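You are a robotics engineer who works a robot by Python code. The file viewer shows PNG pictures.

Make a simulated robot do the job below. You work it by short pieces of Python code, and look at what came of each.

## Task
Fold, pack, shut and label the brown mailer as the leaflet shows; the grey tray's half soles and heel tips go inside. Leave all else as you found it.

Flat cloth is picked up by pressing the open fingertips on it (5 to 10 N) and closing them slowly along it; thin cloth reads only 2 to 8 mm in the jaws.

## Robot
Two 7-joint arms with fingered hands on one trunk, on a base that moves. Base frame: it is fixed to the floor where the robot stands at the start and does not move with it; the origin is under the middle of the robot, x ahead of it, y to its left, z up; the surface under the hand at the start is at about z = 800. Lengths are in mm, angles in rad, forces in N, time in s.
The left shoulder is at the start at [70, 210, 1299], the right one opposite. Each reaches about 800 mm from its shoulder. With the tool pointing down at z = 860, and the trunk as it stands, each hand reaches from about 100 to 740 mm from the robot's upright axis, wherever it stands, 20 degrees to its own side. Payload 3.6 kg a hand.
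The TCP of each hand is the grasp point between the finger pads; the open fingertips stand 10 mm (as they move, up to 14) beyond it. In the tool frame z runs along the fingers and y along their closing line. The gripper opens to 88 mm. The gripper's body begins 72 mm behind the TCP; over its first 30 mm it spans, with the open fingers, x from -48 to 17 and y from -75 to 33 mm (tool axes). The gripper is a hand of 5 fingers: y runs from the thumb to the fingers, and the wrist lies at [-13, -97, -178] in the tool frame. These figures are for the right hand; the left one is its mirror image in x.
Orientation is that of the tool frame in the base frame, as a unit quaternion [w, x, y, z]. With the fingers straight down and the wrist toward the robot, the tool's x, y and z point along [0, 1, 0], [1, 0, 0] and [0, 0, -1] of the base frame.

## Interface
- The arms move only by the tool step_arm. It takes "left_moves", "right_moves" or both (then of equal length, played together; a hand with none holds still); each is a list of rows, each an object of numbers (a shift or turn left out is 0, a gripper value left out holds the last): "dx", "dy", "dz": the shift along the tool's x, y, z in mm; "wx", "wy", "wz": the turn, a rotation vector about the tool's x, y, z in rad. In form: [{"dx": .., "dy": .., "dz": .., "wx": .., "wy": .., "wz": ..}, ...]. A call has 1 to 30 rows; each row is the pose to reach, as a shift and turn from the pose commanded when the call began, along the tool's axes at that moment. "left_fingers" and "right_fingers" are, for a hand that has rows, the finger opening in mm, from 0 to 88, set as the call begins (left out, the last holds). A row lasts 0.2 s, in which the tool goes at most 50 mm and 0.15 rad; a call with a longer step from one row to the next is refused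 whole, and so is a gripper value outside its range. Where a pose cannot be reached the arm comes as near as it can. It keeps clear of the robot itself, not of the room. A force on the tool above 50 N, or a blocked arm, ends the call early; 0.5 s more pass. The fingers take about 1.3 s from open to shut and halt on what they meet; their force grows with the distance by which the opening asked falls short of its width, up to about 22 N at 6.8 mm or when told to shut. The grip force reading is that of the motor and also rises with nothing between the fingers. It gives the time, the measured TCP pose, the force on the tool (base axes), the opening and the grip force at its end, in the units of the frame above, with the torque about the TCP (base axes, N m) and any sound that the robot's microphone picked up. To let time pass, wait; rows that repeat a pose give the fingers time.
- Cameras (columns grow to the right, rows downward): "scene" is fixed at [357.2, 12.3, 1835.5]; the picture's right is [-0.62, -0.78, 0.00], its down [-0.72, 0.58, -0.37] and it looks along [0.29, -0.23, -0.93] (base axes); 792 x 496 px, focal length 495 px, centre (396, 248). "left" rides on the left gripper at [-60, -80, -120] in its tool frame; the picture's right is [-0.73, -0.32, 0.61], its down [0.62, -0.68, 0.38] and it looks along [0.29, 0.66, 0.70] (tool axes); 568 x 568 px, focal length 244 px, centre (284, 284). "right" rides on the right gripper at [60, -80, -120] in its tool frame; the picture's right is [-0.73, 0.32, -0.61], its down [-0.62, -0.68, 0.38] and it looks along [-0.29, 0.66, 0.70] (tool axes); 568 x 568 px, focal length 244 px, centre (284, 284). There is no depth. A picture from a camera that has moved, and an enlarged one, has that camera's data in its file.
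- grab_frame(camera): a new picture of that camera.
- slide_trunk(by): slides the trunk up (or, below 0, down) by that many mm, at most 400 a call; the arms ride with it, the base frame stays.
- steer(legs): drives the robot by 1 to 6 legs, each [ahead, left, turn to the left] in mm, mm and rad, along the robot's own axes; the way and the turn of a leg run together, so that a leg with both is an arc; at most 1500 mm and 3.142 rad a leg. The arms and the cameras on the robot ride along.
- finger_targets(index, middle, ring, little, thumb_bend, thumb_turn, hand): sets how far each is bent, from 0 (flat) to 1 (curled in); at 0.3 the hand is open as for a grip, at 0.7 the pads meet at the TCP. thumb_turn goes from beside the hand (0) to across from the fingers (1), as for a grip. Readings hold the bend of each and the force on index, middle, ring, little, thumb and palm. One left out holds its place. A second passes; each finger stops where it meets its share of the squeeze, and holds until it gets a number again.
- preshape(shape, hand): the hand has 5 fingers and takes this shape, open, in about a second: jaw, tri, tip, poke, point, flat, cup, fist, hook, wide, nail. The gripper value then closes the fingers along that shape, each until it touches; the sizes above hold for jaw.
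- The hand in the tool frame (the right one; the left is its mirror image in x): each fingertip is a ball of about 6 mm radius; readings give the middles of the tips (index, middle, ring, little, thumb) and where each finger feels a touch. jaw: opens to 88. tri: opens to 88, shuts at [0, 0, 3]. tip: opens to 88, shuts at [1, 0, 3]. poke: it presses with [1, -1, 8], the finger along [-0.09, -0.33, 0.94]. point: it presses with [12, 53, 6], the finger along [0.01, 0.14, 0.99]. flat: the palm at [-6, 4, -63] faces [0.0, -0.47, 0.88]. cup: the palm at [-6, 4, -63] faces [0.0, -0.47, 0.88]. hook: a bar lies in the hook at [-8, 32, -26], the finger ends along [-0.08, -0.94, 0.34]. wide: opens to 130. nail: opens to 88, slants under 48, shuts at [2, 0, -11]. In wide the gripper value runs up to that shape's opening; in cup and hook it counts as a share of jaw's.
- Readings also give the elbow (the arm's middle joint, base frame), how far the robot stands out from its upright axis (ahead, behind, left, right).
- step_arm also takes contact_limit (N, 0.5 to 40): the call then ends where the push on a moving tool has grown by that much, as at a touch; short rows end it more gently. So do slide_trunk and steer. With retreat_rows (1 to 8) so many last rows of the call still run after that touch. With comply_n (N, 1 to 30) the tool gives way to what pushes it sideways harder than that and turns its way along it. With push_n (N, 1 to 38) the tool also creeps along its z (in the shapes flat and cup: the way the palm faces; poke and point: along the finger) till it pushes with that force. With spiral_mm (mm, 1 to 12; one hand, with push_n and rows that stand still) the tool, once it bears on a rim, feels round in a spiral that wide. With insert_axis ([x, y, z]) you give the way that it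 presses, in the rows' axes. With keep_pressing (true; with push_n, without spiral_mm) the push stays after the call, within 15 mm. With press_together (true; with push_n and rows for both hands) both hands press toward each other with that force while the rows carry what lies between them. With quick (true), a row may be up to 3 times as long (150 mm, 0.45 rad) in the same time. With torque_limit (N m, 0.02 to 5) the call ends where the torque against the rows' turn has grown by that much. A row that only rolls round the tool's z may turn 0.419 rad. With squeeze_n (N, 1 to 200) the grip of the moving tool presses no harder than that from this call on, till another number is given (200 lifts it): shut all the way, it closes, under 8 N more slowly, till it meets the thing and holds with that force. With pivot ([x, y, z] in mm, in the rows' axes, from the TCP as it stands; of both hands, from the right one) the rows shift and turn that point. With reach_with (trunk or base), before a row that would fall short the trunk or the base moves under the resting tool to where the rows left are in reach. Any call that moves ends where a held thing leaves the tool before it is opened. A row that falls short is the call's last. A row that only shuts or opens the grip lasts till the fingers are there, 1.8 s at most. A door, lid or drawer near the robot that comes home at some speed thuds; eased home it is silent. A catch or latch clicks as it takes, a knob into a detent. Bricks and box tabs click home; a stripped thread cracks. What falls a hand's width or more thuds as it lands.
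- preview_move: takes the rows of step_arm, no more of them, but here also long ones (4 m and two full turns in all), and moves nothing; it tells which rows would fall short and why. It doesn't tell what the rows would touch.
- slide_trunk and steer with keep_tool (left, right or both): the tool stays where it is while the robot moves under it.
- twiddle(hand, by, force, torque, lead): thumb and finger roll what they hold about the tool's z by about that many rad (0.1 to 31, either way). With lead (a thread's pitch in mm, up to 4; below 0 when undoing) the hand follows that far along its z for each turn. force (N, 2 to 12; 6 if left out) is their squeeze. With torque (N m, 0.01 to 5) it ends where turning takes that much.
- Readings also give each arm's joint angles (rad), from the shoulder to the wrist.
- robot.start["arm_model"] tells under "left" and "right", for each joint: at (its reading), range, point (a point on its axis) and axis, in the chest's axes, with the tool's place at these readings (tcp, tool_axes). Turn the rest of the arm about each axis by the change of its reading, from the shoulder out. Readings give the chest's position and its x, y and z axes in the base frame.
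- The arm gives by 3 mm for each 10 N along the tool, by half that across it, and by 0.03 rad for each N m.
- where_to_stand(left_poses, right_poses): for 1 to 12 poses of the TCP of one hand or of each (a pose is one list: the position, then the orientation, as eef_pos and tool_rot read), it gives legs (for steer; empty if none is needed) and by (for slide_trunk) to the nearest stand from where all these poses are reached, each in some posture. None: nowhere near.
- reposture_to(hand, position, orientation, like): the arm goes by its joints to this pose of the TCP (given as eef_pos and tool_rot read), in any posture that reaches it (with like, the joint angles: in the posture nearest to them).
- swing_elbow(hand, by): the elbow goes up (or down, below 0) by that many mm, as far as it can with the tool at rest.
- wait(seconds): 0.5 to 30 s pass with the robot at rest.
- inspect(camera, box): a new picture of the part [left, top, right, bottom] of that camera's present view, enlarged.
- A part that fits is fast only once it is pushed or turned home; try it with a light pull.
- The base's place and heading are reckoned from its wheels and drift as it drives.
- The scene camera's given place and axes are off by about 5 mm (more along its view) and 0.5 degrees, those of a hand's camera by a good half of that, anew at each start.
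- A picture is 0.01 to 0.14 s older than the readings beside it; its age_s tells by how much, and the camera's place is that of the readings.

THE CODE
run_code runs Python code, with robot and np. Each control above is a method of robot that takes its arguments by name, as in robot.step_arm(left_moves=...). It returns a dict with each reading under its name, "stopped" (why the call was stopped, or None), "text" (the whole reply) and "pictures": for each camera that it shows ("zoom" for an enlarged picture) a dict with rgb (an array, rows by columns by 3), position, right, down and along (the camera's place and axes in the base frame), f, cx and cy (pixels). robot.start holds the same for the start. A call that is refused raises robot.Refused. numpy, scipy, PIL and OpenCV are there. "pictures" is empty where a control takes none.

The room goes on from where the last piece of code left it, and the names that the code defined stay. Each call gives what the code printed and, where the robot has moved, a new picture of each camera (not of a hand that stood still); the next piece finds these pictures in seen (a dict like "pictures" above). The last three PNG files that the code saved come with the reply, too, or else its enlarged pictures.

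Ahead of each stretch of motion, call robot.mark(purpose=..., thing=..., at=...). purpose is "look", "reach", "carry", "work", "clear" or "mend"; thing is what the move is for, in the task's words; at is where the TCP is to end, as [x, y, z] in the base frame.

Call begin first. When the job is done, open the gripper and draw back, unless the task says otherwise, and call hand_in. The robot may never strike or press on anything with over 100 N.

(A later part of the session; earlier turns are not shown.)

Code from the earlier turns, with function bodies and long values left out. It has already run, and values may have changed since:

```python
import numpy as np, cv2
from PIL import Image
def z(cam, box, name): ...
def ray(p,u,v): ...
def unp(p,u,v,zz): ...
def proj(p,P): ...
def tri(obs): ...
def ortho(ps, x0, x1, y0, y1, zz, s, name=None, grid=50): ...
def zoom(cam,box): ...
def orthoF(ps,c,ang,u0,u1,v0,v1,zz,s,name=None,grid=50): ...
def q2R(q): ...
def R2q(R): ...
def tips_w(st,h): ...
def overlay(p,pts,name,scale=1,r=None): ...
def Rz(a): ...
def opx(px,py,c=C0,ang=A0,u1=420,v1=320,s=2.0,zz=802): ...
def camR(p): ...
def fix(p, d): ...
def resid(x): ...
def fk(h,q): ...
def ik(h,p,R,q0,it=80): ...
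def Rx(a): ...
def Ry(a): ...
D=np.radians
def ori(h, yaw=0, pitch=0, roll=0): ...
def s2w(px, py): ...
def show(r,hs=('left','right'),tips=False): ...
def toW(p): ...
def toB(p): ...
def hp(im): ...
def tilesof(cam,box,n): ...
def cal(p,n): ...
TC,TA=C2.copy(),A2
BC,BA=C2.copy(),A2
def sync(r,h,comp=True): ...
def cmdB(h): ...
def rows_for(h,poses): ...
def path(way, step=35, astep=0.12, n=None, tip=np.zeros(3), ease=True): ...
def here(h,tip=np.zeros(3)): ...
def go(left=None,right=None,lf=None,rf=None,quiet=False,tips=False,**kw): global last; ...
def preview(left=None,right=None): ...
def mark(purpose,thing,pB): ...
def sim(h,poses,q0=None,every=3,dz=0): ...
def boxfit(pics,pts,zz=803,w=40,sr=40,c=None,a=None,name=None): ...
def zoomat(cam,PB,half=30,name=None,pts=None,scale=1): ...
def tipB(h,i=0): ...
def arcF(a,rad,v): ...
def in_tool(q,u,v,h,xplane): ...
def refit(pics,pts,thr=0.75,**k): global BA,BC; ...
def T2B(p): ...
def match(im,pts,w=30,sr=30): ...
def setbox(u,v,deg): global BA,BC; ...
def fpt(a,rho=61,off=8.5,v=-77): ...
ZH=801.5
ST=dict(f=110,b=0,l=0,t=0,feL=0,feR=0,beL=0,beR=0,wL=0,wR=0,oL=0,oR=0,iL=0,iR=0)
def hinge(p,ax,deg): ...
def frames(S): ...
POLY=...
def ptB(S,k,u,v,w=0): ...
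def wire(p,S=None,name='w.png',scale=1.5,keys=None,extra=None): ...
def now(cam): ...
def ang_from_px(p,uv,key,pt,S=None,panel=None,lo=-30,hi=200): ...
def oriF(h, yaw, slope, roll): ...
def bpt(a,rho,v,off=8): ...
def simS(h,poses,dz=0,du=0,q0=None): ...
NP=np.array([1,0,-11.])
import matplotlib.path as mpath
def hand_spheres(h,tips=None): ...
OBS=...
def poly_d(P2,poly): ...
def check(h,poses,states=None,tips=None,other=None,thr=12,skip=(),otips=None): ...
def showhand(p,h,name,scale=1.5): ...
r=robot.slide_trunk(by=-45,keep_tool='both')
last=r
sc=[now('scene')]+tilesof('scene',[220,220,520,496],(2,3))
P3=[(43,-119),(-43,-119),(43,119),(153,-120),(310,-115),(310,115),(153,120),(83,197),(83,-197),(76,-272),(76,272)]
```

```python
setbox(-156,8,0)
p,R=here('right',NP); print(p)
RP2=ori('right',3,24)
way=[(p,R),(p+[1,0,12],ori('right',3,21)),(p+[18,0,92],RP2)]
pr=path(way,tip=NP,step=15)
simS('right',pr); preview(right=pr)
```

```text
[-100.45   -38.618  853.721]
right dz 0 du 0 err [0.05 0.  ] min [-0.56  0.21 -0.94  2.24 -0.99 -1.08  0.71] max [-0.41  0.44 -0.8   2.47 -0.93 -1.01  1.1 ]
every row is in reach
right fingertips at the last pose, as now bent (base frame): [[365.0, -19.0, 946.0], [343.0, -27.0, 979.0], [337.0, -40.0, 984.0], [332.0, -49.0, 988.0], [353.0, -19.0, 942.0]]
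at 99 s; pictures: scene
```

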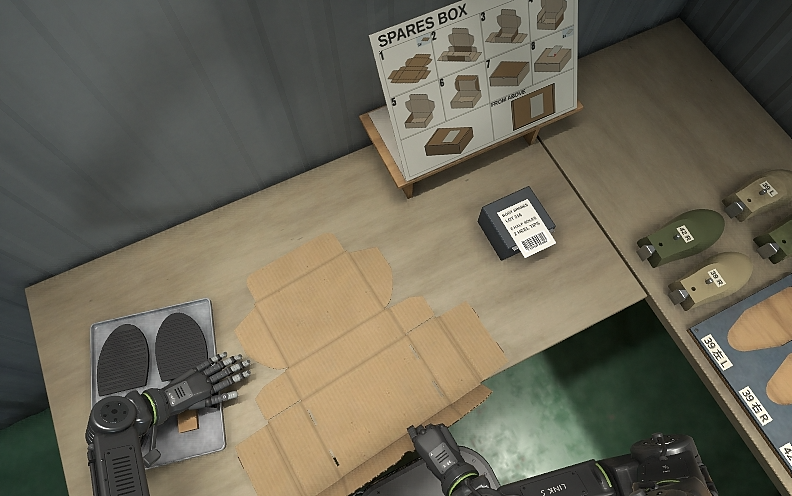

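```python
IL=np.array(last['left_fingertips'][0]); print(here('left',IL)[0])
RE=oriF('left',85,19,0)
pl=path([here('left',IL),((180,208,826),RE)],tip=IL,n=len(pr))
check('left',pl,thr=20); simS('left',pl)
```

```text
[152.926 208.163 841.313]
left 9 rows: {'table': (16.6, 8, 'middle tip'), 'tray': (4.5, 8, 'middle')}
left dz 0 du 0 err [10.9  0. ] min [ 0.75  0.41 -0.94  0.23  1.79 -1.37 -2.02] max [ 0.94  0.62 -0.82  0.73  1.95 -1.26 -1.76]
at 99 s; pictures: none, as the robot has not moved
```

```python
RE=oriF('left',72,19,0)
pl=path([here('left',IL),((176,205,830),RE)],tip=IL,n=len(pr))
check('left',pl,thr=20); simS('left',pl)
mark('work','brown mailer, lifted by its front wall',pr[-1][0])
r=go(pl,pr,tips=True)
```

```text
left 9 rows: {'tray': (6.0, 8, 'little')}
left dz 0 du 0 err [0.02 0.  ] min [ 0.67  0.64 -0.88  0.78  1.85 -1.24 -1.73] max [ 0.74  0.66 -0.81  0.87  1.93 -1.09 -1.58]
t=101.6 stopped=None
 left: pB=[162.6 280.3 797.3] fB=[0.9 0.3 0. ] w=0.2 ff=[0.0, 0.0, 0.0, 0.0, 0.0, 0.1] q=[ 0.62  0.63 -0.65  0.89  1.73 -1.14 -1.57]
   tipsB=[(175.4, 204.5, 830.8), (198.3, 202.1, 827.8), (211.2, 214.7, 830.1), (223.8, 240.4, 837.2), (141.5, 232.3, 844.8)]
 right: pB=[-79.6 -41.7 933.1] fB=[-0.7 -0.9 -1.1] w=0.0 ff=[11.2, 0.0, 0.1, 0.0, 11.2, 0.1] q=[-0.26  0.44 -1.07  2.47 -0.92 -1.36  0.98]
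   tipsB=[(-80.9, -38.7, 943.4), (-101.0, -50.2, 976.4), (-104.6, -63.9, 982.3), (-107.1, -74.2, 985.9), (-93.4, -40.0, 940.3)]
  right_touch: [[0.4, -1.4, -7.8], None, None, None, [-0.6, -3.9, -6.1]]
  left joints allow a turn about the tool's z of: [0.349, -0.698]
  right joints allow a turn about the tool's z of: [0.175, 0.0]
at 102 s; pictures: scene, right, left
```

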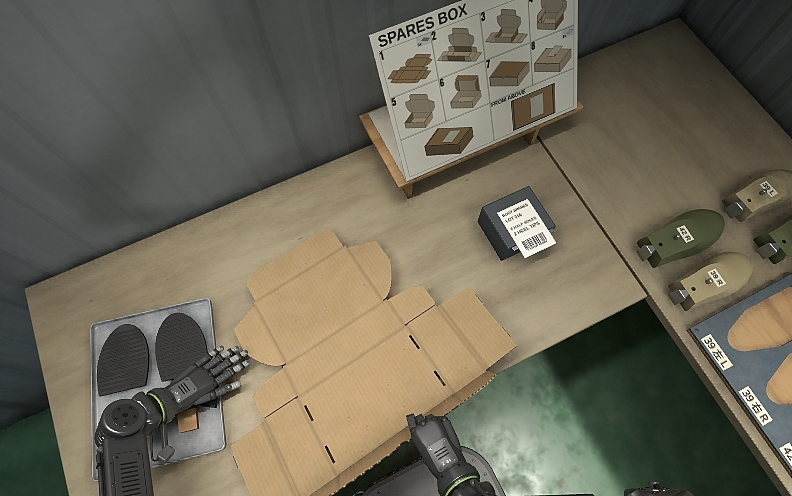

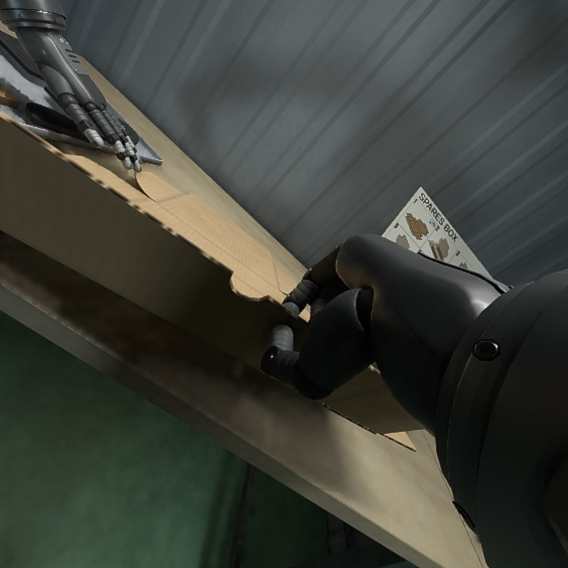

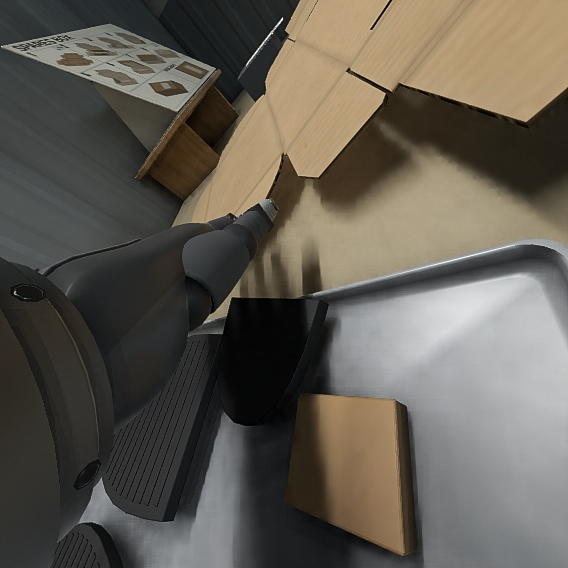

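```python
qs=cal(zoom('scene',[220,315,348,440]),'scene'); Image.fromarray(qs['rgb']).save('a.png')
ql=cal(zoom('left',[170,50,420,300]),'left'); Image.fromarray(cv2.resize(ql['rgb'],None,fx=1.5,fy=1.5,interpolation=cv2.INTER_CUBIC)).save('b.png')
```

```text
at 102 s; pictures: a.png, b.png
```

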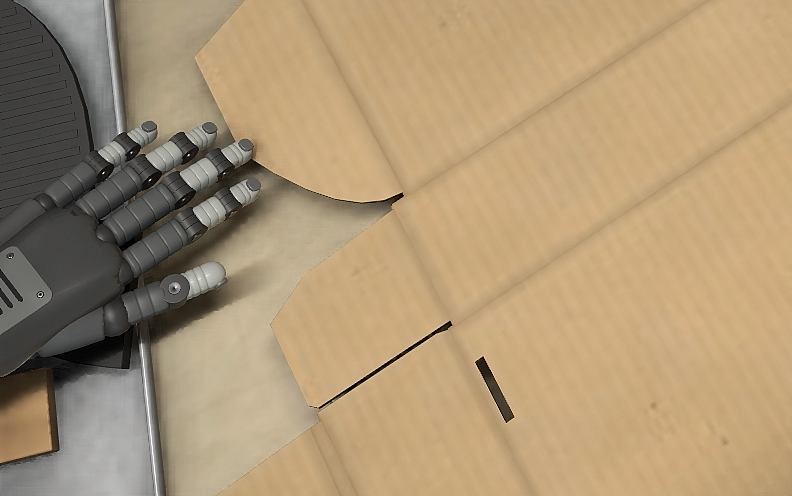

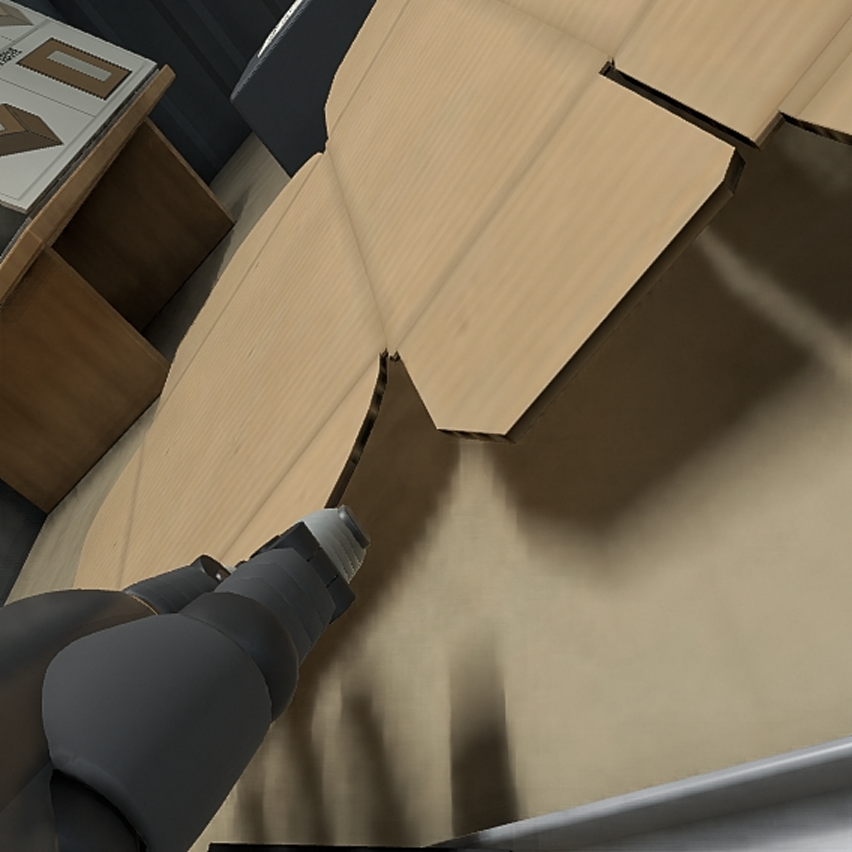

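```python
for nm,a,b_ in [('ear outer corner',(271,324),(506,434)),('ear chamfer',(305,273),(438,430)),('notch',(403,193),(385,350)),('ear root',(451,322),(610,62)),('ear front corner',(310,405),(724,180))]:
    X,e=tri([(qs,*a),(ql,b_[0]/1.5,b_[1]/1.5)]); print(nm,toB(X).round(1),np.round(e,1))
print(toB(unp(qs,194,58,810)),toB(unp(qs,240,148,818)))
```

```text
ear outer corner [110.4 215.6 832.2] [1. 1.]
ear chamfer [126.  192.4 830.9] [1.2 1.2]
notch [140.7 134.4 832.2] [1.4 1.4]
ear root [ 69.8 134.5 844.5] [1.8 1.8]
ear front corner [ 65.5 210.  840.4] [0.8 0.8]
[260.77  211.326 810.   ] [203.274 203.673 818.   ]
at 102 s; pictures: none, as the robot has not moved
```

```python
Xn=toW([140.7,134.4,832]); Xe=toW([69.8,134.5,844])
setbox(-157.2,13.8,6.24); print(toB(Xn),toB(Xe))
p,R=here('left',IL); print(p,[toB(t).round() for t in tips_w(last,'left')])
RE=oriF('left',80,18,0)
way=[(p,R),((168,186,815),oriF('left',78,21,0)),((163,160,810.5),oriF('left',80,20,0)),((160,100,810.5),RE)]
pl=path(way,tip=IL,step=12)
check('left',pl,thr=10,skip=list(POLY)); simS('left',pl)
```

```text
[155.037 112.414 832.   ] [ 84.568 120.22  844.   ]
[197.802 178.759 830.   ] [array([197., 178., 831.]), array([220., 174., 828.]), array([234., 185., 830.]), array([249., 209., 837.]), array([166., 210., 845.])]
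left 13 rows: {'table': (1.0, 6, 'middle tip'), 'tray': (-4.4, 3, 'ring')}
left dz 0 du 0 err [0.01 0.  ] min [ 0.55  0.62 -0.81  0.92  1.72 -1.1  -1.56] max [ 0.62  0.74 -0.74  1.1   1.81 -0.95 -1.42]
at 102 s; pictures: none, as the robot has not moved
```

```python
way=[(p,R),((172,175,824),oriF('left',78,23,0)),((164,168,811.5),oriF('left',80,24,0)),((162,135,810.5),oriF('left',80,20,0)),((160,100,810.5),RE)]
pl=path(way,tip=IL,step=11)
check('left',pl,thr=10,skip=list(POLY)); simS('left',pl)
mark('reach','brown mailer, back wall',pl[-1][0])
r=go(pl,contact_limit=8,tips=True)
```

```text
left 14 rows: {'table': (0.8, 7, 'middle tip'), 'tray': (0.4, 6, 'little')}
left dz 0 du 0 err [0.01 0.  ] min [ 0.55  0.62 -0.87  0.95  1.72 -1.09 -1.53] max [ 0.63  0.76 -0.75  1.11  1.79 -0.95 -1.42]
t=106.8 stopped=None
 left: pB=[158.5 177.4 775.9] fB=[ 3.7  2.5 -1.7] w=80.8 ff=[4.6, 0.1, 1.8, 0.1, 0.0, 0.0] q=[ 0.52  0.6  -0.72  1.12  1.66 -0.99 -1.4 ]
   tipsB=[(164.8, 101.1, 810.4), (184.4, 95.7, 807.1), (199.3, 106.5, 808.2), (214.5, 130.6, 815.9), (131.9, 132.9, 824.1)]
 right: pB=[-84.3 -37.9 934.3] fB=[-2.9 -2.2  0.9] w=0.0 ff=[12.5, 0.8, 0.0, 0.0, 16.4, 0.1] q=[-0.26  0.44 -1.07  2.47 -0.92 -1.36  0.97]
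   tipsB=[(-86.4, -34.8, 944.4), (-106.5, -44.0, 977.6), (-111.6, -57.2, 983.5), (-115.3, -67.2, 987.1), (-98.2, -35.0, 941.8)]
  left_touch: [[-11.8, 76.7, -24.0], None, [30.6, 87.1, -18.8], None, None]
  right_touch: [[2.7, 0.0, -11.0], [-9.3, 3.9, -24.9], None, None, [-2.1, -5.8, -4.7]]
  left joints allow a turn about the tool's z of: [0.698, -2.443]
at 107 s; pictures: scene, left
```

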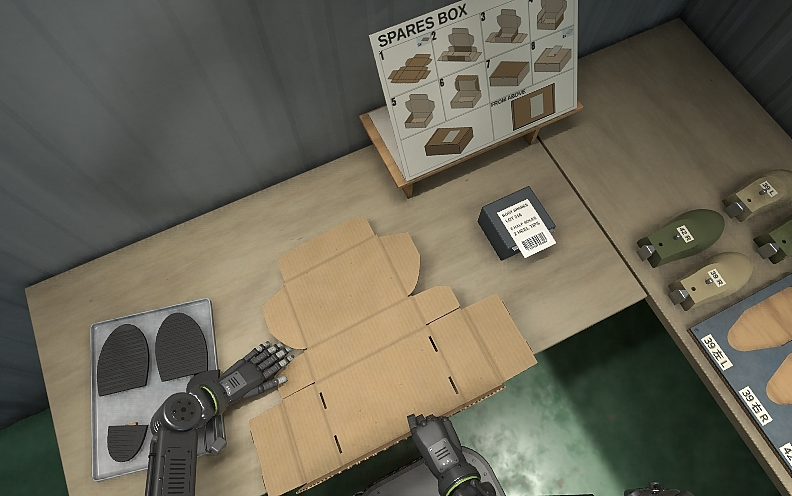

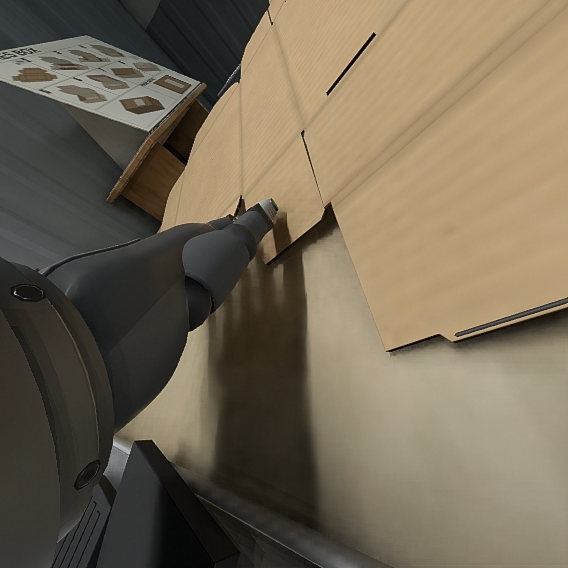

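```python
qs=cal(zoom('scene',[235,305,363,430]),'scene'); Image.fromarray(qs['rgb']).save('a.png')
ql=cal(zoom('left',[170,100,420,350]),'left'); Image.fromarray(cv2.resize(ql['rgb'],None,fx=1.5,fy=1.5,interpolation=cv2.INTER_CUBIC)).save('b.png')
qr=now('right'); Image.fromarray(cv2.resize(qr['rgb'],None,fx=1.5,fy=1.5,interpolation=cv2.INTER_CUBIC)).save('c.png')
```

```text
at 107 s; pictures: a.png, b.png, c.png
```

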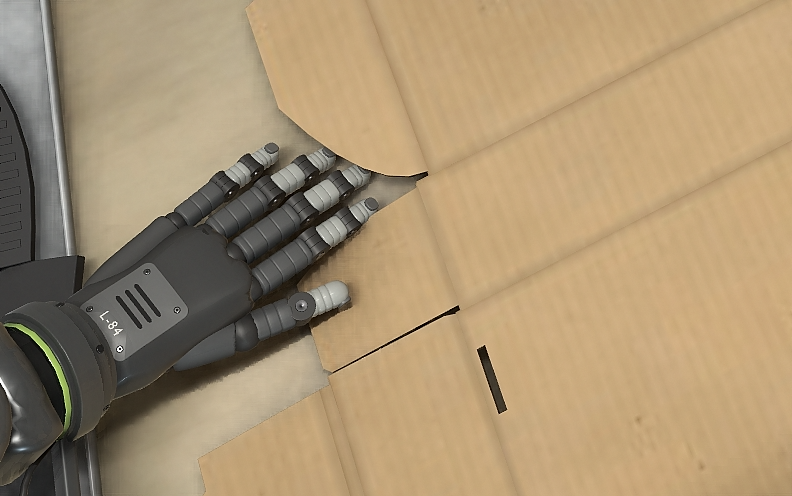

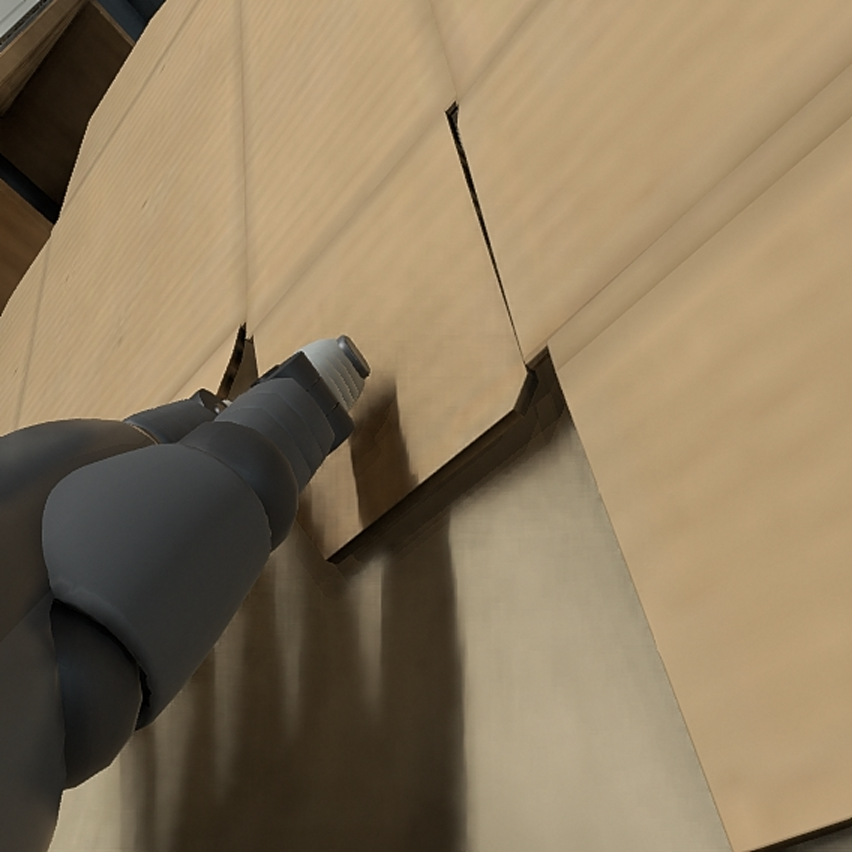

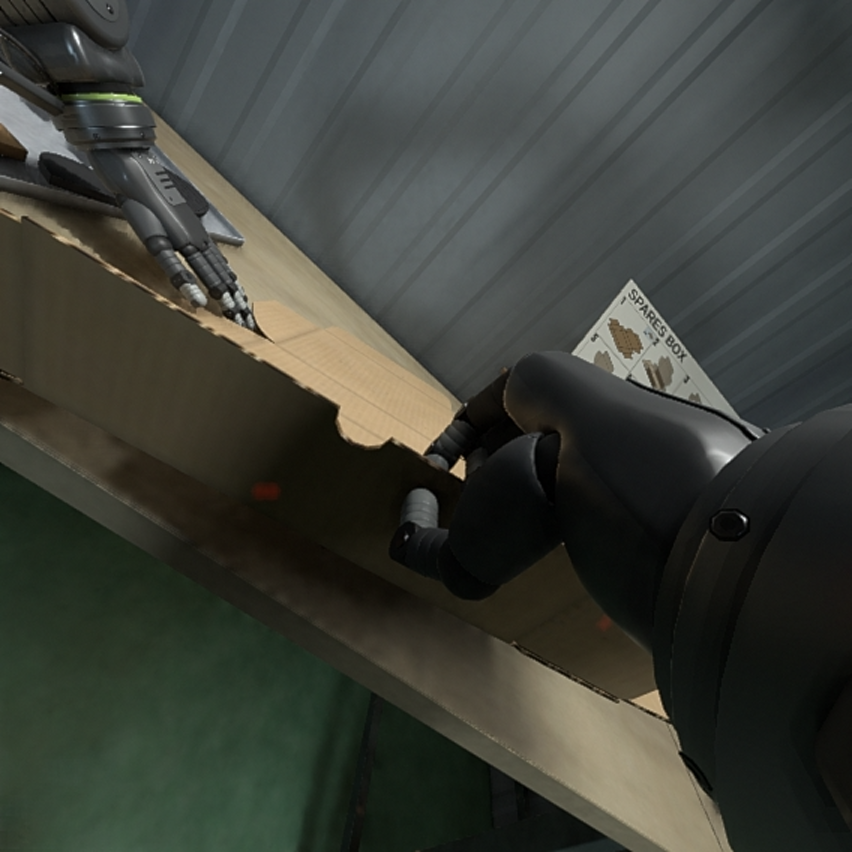

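```python
P={}
for nm,a,b_ in [('notch',(428,173),(243,325)),('ear root',(458,308),(455,103)),('ear front corner',(329,372),(528,368))]:
    X,e=tri([(qs,*a),(ql,b_[0]/1.5,b_[1]/1.5)]); P[nm]=X; print(nm,toB(X).round(1),np.round(e,1))
sc=[now('scene')]+tilesof('scene',[250,205,540,400],(2,2))
orthoF(sc,TC,TA,-260,260,-330,330,812,1.8,'f_scene.png');
```

```text
notch [161.8  63.  820.8] [1.1 1.1]
ear root [ 92.3  81.9 828.7] [1.9 1.9]
ear front corner [101.9 152.2 813.4] [2.2 2.2]
at 107 s; pictures: f_scene.png
```

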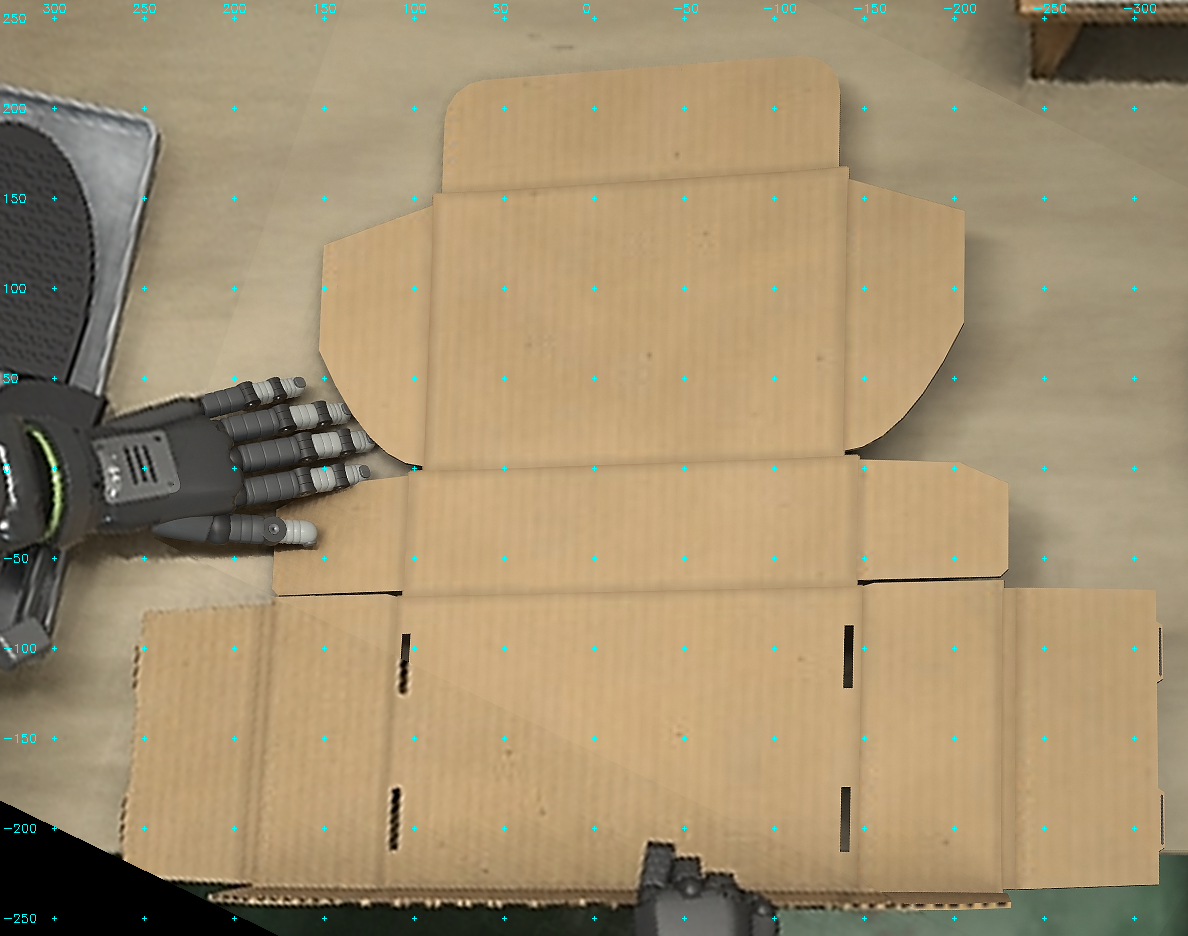

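```python
setbox(-153,-18,1)
for h in('left','right'): sync(last,h)
p,R=here('left',IL); print(p,[toB(t).round() for t in tips_w(last,'left')])
RE=oriF('left',86,17,0)
way=[(p,R),(p+[6,22,2],R),((196,196,813),RE)]
pl=path(way,tip=IL,step=12)
p,R=here('right',NP); print(p)
pr=path([(p,R),(p+[6,0,8],Rx(D(14))@R)],tip=NP,n=len(pl))
check('left',pl,thr=10,skip=list(POLY)); simS('left',pl); simS('right',pr); preview(pl,pr)
```

```text
[148.544 147.167 810.23 ] [array([151., 148., 810.]), array([171., 144., 807.]), array([185., 156., 808.]), array([198., 182., 816.]), array([116., 176., 824.])]
[-88.601 -12.721 944.352]
left 10 rows: {'table': (1.6, 0, 'middle tip'), 'tray': (-5.1, 9, 'little')}
left dz 0 du 0 err [22.8   0.01] min [ 0.54  0.3  -0.83  0.13  1.7  -1.34 -2.05] max [ 0.96  0.62 -0.76  1.08  1.84 -0.98 -1.42]
right dz 0 du 0 err [0.2 0. ] min [-0.56  0.24 -0.83  2.47 -0.93 -1.09  0.76] max [-0.52  0.34 -0.76  2.51 -0.77 -1.    0.95]
left hand would fall short: row 9, 10 (row 9: the arm is stretched; short by 10.0 mm and 0.035 rad; the last pose is in reach with the trunk moved by -150.0 mm; with reach_with the robot looks for a place from which the rows are in reach)
right hand would fall short: row 4, 5, 6, 7, 8, 9, 10 (row 4: the arm would meet the robot's body; short by 3.0 mm and 0.07 rad; another posture of the arm reaches the last pose; with reach_with the robot looks for a place from which the rows are in reach)
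left fingertips at the last pose, as now bent (base frame): [[681.0, 124.0, 814.0], [697.0, 113.0, 812.0], [716.0, 119.0, 814.0], [737.0, 136.0, 821.0], [661.0, 164.0, 827.0]]
right fingertips at the last pose, as now bent (base frame): [[369.0, -21.0, 951.0], [347.0, -35.0, 982.0], [340.0, -49.0, 983.0], [336.0, -59.0, 984.0], [358.0, -19.0, 948.0]]
at 107 s; pictures: scene
```

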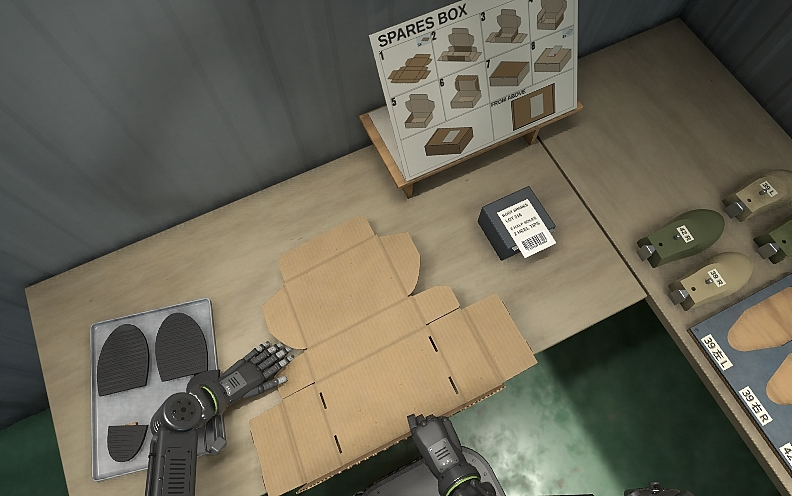

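```python
OBS['tray']=(OBS['tray'][0],826)
p,R=here('left',IL)
RE=oriF('left',82,20,0)
way=[(p,R),(p+[8,16,1],R),((185,183,812),RE)]
pl=path(way,tip=IL,step=12)
check('left',pl,thr=10,skip=list(POLY)); simS('left',pl); preview(pl)
mark('mend','brown mailer, back wall',pl[-1][0])
r=go(pl,tips=True)
ql=cal(zoom('left',[170,80,420,330]),'left'); Image.fromarray(cv2.resize(ql['rgb'],None,fx=1.5,fy=1.5,interpolation=cv2.INTER_CUBIC)).save('b.png')
qs=cal(zoom('scene',[235,305,363,430]),'scene'); Image.fromarray(qs['rgb']).save('a.png')
```

```text
left 8 rows: {'table': (1.3, 0, 'middle tip'), 'tray': (6.9, 7, 'little')}
left dz 0 du 0 err [0.07 0.  ] min [ 0.54  0.43 -0.87  0.49  1.7  -1.2  -1.8 ] max [ 0.84  0.61 -0.76  1.08  1.82 -0.98 -1.43]
every row is in reach
left fingertips at the last pose, as now bent (base frame): [[668.0, 114.0, 813.0], [684.0, 104.0, 811.0], [703.0, 111.0, 813.0], [723.0, 129.0, 821.0], [644.0, 152.0, 828.0]]
t=109.4 stopped=None
 left: pB=[184.8 257.7 781.9] fB=[ 0.3 -0.1  0.5] w=0.2 ff=[0.0, 0.3, 0.4, 0.1, 0.0, 0.0] q=[ 0.79  0.43 -0.72  0.56  1.68 -1.23 -1.78]
   tipsB=[(184.1, 180.0, 814.7), (205.2, 173.8, 811.1), (221.7, 183.5, 814.3), (237.3, 206.5, 821.2), (154.9, 213.6, 828.5)]
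 right: pB=[-83.7 -13.6 932.9] fB=[ 1.1  0.5 -0.7] w=0.0 ff=[10.9, 0.0, 0.0, 0.0, 11.1, 0.0] q=[-0.26  0.44 -1.07  2.47 -0.93 -1.36  0.98]
   tipsB=[(-86.5, -10.0, 943.0), (-105.2, -21.8, 976.2), (-109.1, -35.4, 982.1), (-111.8, -45.7, 985.7), (-98.1, -11.5, 938.5)]
  left_touch: [None, [12.1, 94.2, -19.0], [30.3, 88.6, -18.4], None, None]
  right_touch: [[0.5, -2.1, -8.0], None, None, None, [0.1, -5.6, -6.8]]
  left joints allow a turn about the tool's z of: [0.0, -0.873]
at 109 s; pictures: scene, left, b.png, a.png
```

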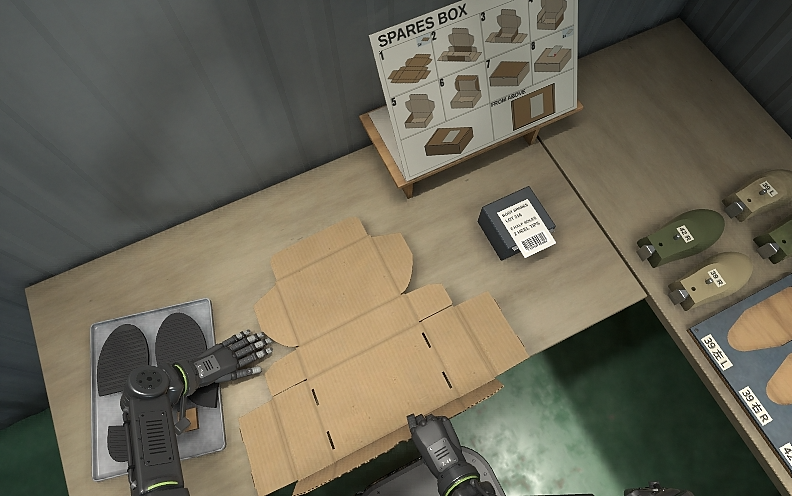

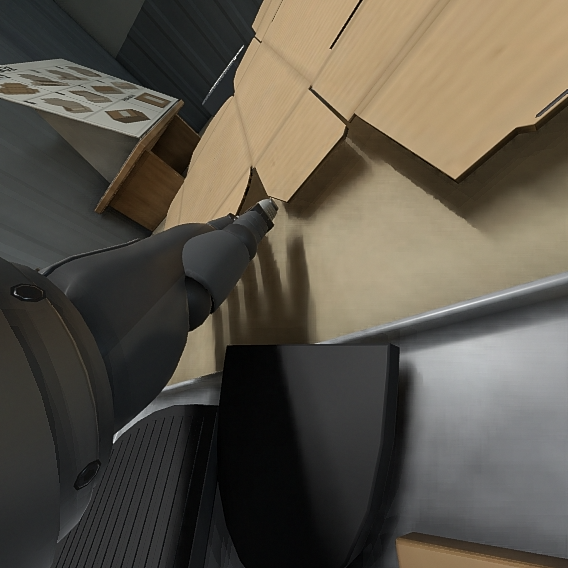

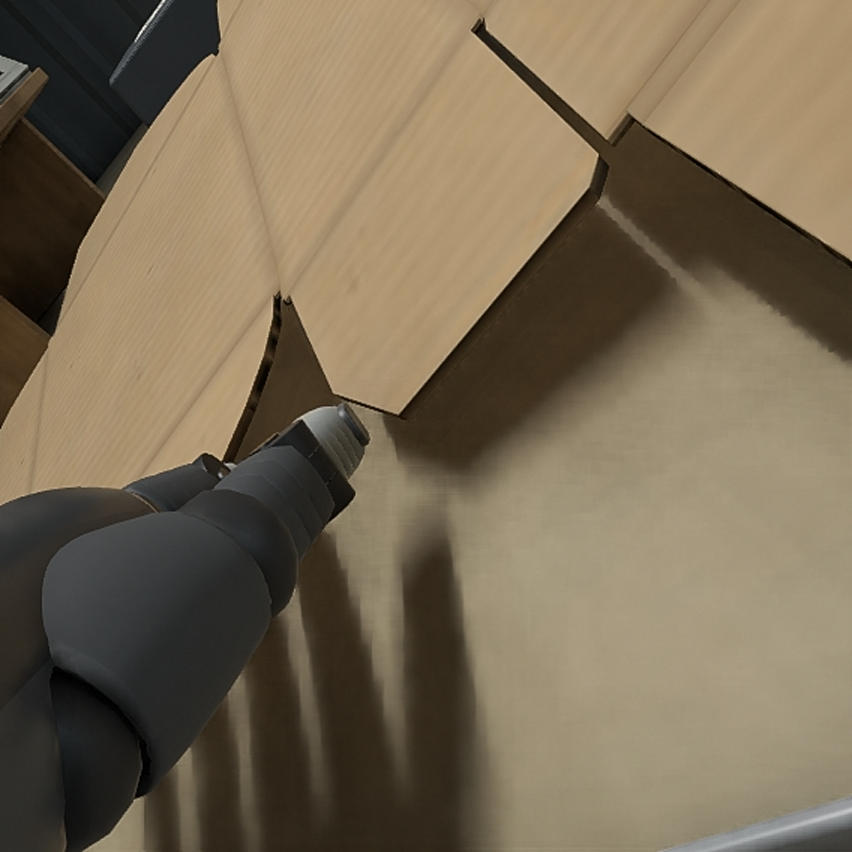

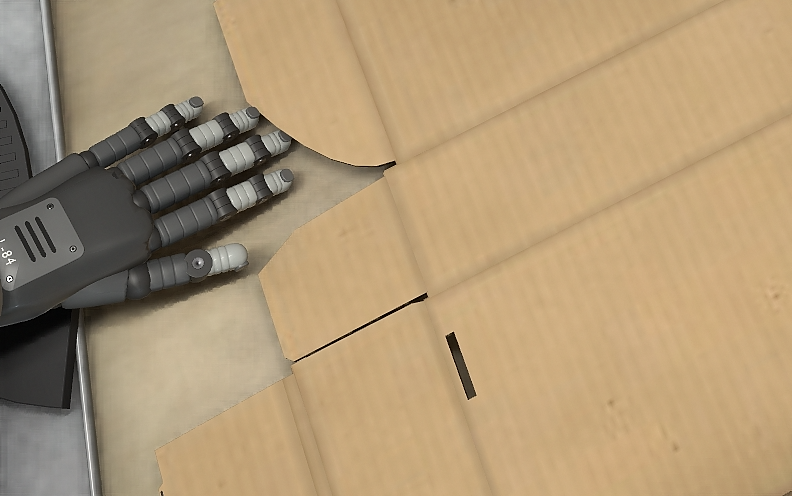

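```python
for nm,a,b_ in [('notch',(396,163),(279,293)),('ear root',(427,294),(481,20)),('ear outer',(260,273),(401,414)),('ear chamfer',(294,232),(335,393))]:
    X,e=tri([(qs,*a),(ql,b_[0]/1.5,b_[1]/1.5)]); print(nm,toB(X).round(1),np.round(e,1))
print(toB(unp(qs,246,102,817)),toB(unp(qs,290,137,820)),toB(unp(qs,325,157,823)))
q=zoomat('right',tipB('left',1),28,'c.png',None,1.5)
```

```text
notch [162.1 121.5 828.2] [1. 1.]
ear root [ 91.9 132.2 838.9] [2.1 2.1]
ear outer [143.9 204.8 820.1] [1.4 1.4]
ear chamfer [155.  181.7 822.4] [0.8 0.8]
[230.823 180.233 817.   ] [202.442 166.116 820.   ] [183.807 153.487 823.   ]
at 109 s; pictures: c.png
```

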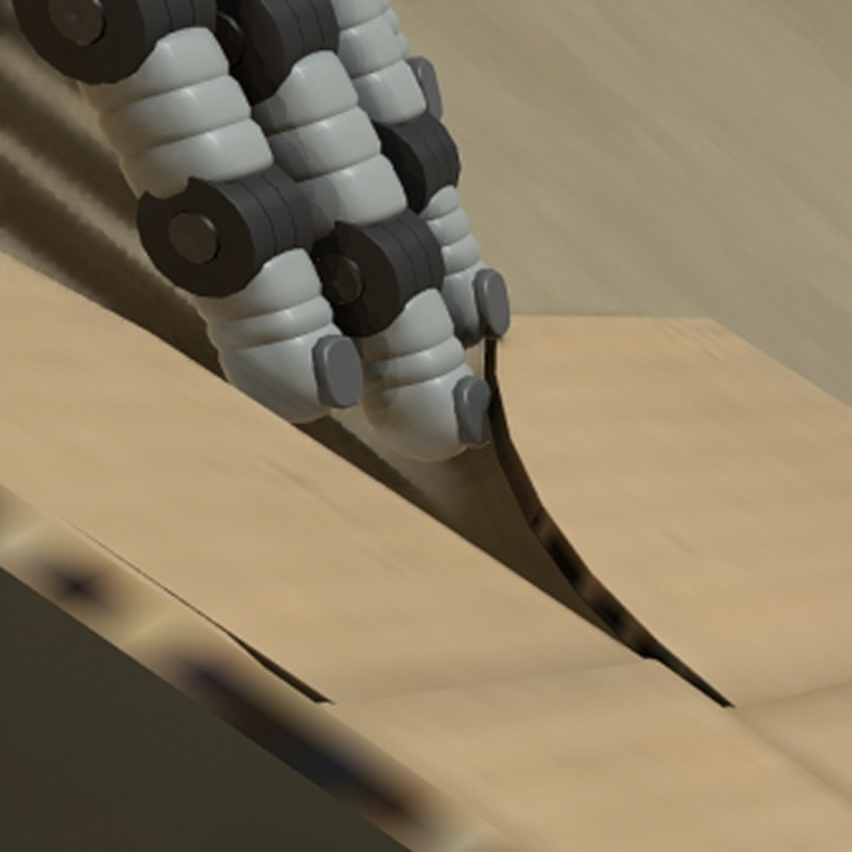

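```python
sync(last,'left')
p,R=here('left',IL); print(p)
way=[(p,R),(p+[1,0,-4.5],R),((193,165,809.5),oriF('left',84,18,0)),((194,135,809),oriF('left',86,15,0))]
pl=path(way,tip=IL,step=7)
check('left',pl,thr=10,skip=list(POLY)); simS('left',pl); preview(pl)
```

```text
[183.233 180.222 814.045]
left 11 rows: {'table': (0.3, 10, 'middle tip'), 'tray': (5.9, 1, 'palm')}
left dz 0 du 0 err [16.37  0.01] min [ 0.84  0.19 -0.8   0.09  1.69 -1.29 -2.05] max [ 0.97  0.4  -0.68  0.45  1.76 -1.22 -1.84]
left hand would fall short: row 4, 5, 6, 7, 8, 9, 10, 11 (row 4: the arm is stretched; short by 5.0 mm and 0.0 rad; the last pose is in reach with the trunk moved by -150.0 mm; with reach_with the robot looks for a place from which the rows are in reach)
left fingertips at the last pose, as now bent (base frame): [[668.0, 67.0, 809.0], [685.0, 56.0, 806.0], [705.0, 62.0, 808.0], [726.0, 80.0, 814.0], [648.0, 108.0, 820.0]]
at 109 s; pictures: scene
```

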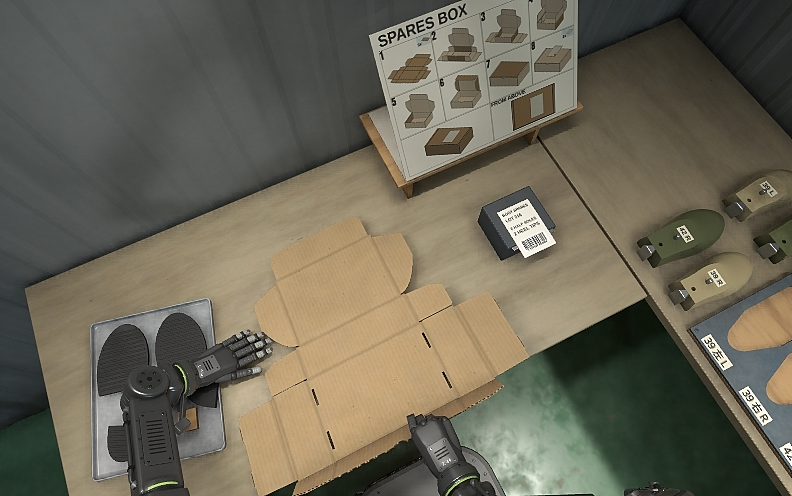

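```python
way=[(p,R),(p+[1,0,-4.5],oriF('left',81,20,0)),((190,170,809.5),oriF('left',78,19,0)),((195,155,809),oriF('left',76,17,0))]
pl=path(way,tip=IL,step=6)
check('left',pl,thr=10,skip=list(POLY)); simS('left',pl)
mark('reach','brown mailer, back wall',pl[-1][0])
r=go(pl,tips=True)
q=zoomat('right',tipB('left',1),28,'c.png',None,1.5)
qs=cal(zoom('scene',[235,305,363,430]),'scene'); Image.fromarray(qs['rgb']).save('a.png')
```

```text
left 8 rows: {'table': (-0.1, 7, 'middle tip'), 'tray': (6.2, 1, 'palm')}
left dz 0 du 0 err [0.03 0.  ] min [ 0.74  0.43 -0.83  0.54  1.75 -1.2  -1.78] max [ 0.81  0.46 -0.77  0.63  1.79 -1.09 -1.68]
t=111.4 stopped=None
 left: pB=[187.9 229.1 772.8] fB=[-0.7  0.2  0.2] w=0.2 ff=[0.1, 0.0, 0.1, 0.1, 0.1, 0.1] q=[ 0.71  0.43 -0.69  0.68  1.68 -1.11 -1.64]
   tipsB=[(196.6, 153.2, 808.6), (217.8, 149.7, 805.8), (232.9, 161.2, 807.1), (246.2, 186.2, 813.9), (163.6, 183.5, 821.2)]
 right: pB=[-83.8 -13.6 932.9] fB=[-0.7 -0.7 -0.8] w=0.0 ff=[11.2, 0.0, 0.1, 0.0, 11.4, 0.1] q=[-0.26  0.44 -1.07  2.47 -0.93 -1.36  0.98]
   tipsB=[(-86.6, -10.0, 943.0), (-105.4, -21.8, 976.1), (-109.3, -35.5, 982.1), (-112.0, -45.8, 985.6), (-98.2, -11.5, 938.5)]
  right_touch: [[1.1, -1.7, -8.7], None, None, None, [0.6, -5.3, -6.4]]
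  left joints allow a turn about the tool's z of: [0.175, -0.698]
at 111 s; pictures: scene, left, c.png, a.png
```

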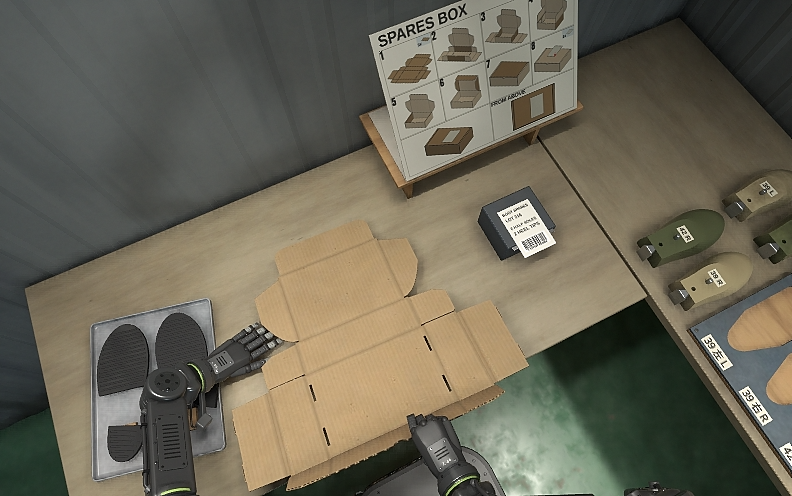

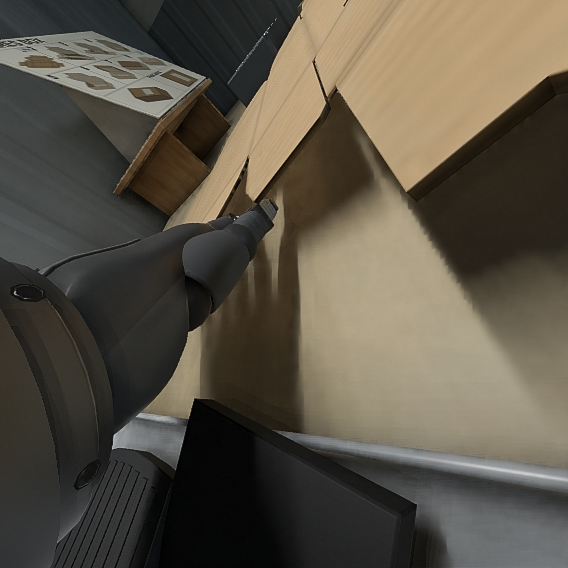

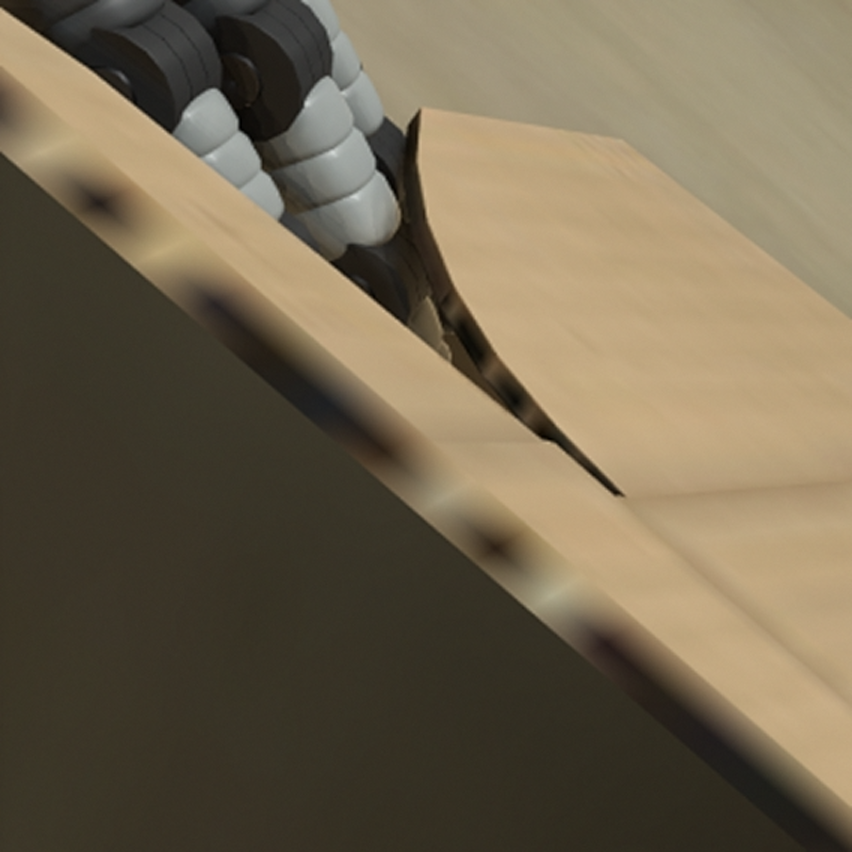

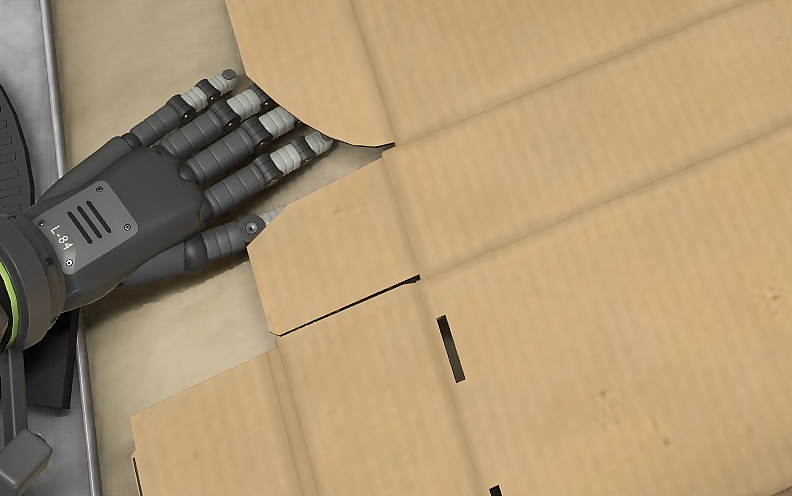

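```python
p,R=here('left',IL)
way=[(p,R),((192,135,809.5),oriF('left',78,15,0)),((184,105,809.5),oriF('left',80,14,0))]
pl=path(way,tip=IL,step=8)
check('left',pl,thr=10,skip=list(POLY)); simS('left',pl)
r=go(pl,tips=True)
qs=cal(zoom('scene',[235,305,363,430]),'scene'); Image.fromarray(qs['rgb']).save('a.png')
```

```text
left 9 rows: {'table': (0.8, 0, 'middle tip')}
left dz 0 du 0 err [0.04 0.  ] min [ 0.74  0.34 -0.76  0.57  1.73 -1.12 -1.74] max [ 0.75  0.41 -0.72  0.62  1.76 -1.1  -1.69]
t=113.7 stopped=None
 left: pB=[181.8 179.6 769.5] fB=[3.5 2.5 1.1] w=0.2 ff=[3.7, 0.5, 1.1, 0.3, 0.0, 0.5] q=[ 0.71  0.34 -0.68  0.64  1.69 -1.12 -1.69]
   tipsB=[(185.8, 105.4, 808.0), (205.7, 101.3, 804.7), (222.5, 112.8, 804.5), (237.2, 135.6, 813.4), (154.5, 138.8, 820.5)]
 right: pB=[-85.  -14.9 933.8] fB=[-4.6 -1.2  0.4] w=0.0 ff=[12.3, 0.0, 0.1, 0.0, 15.2, 0.0] q=[-0.26  0.45 -1.07  2.48 -0.92 -1.36  0.97]
   tipsB=[(-87.8, -10.6, 944.4), (-106.3, -23.1, 977.1), (-110.1, -36.7, 983.1), (-112.8, -47.0, 986.7), (-98.4, -13.9, 940.6)]
  left_touch: [[-15.1, 36.2, -62.0], [9.2, 87.4, -9.6], [26.7, 78.4, -12.2], None, None]
  right_touch: [[2.7, -0.8, -11.6], None, None, None, [-1.6, -5.2, -5.3]]
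  left joints allow a turn about the tool's z of: [0.175, -0.698]
at 114 s; pictures: scene, left, a.png
```

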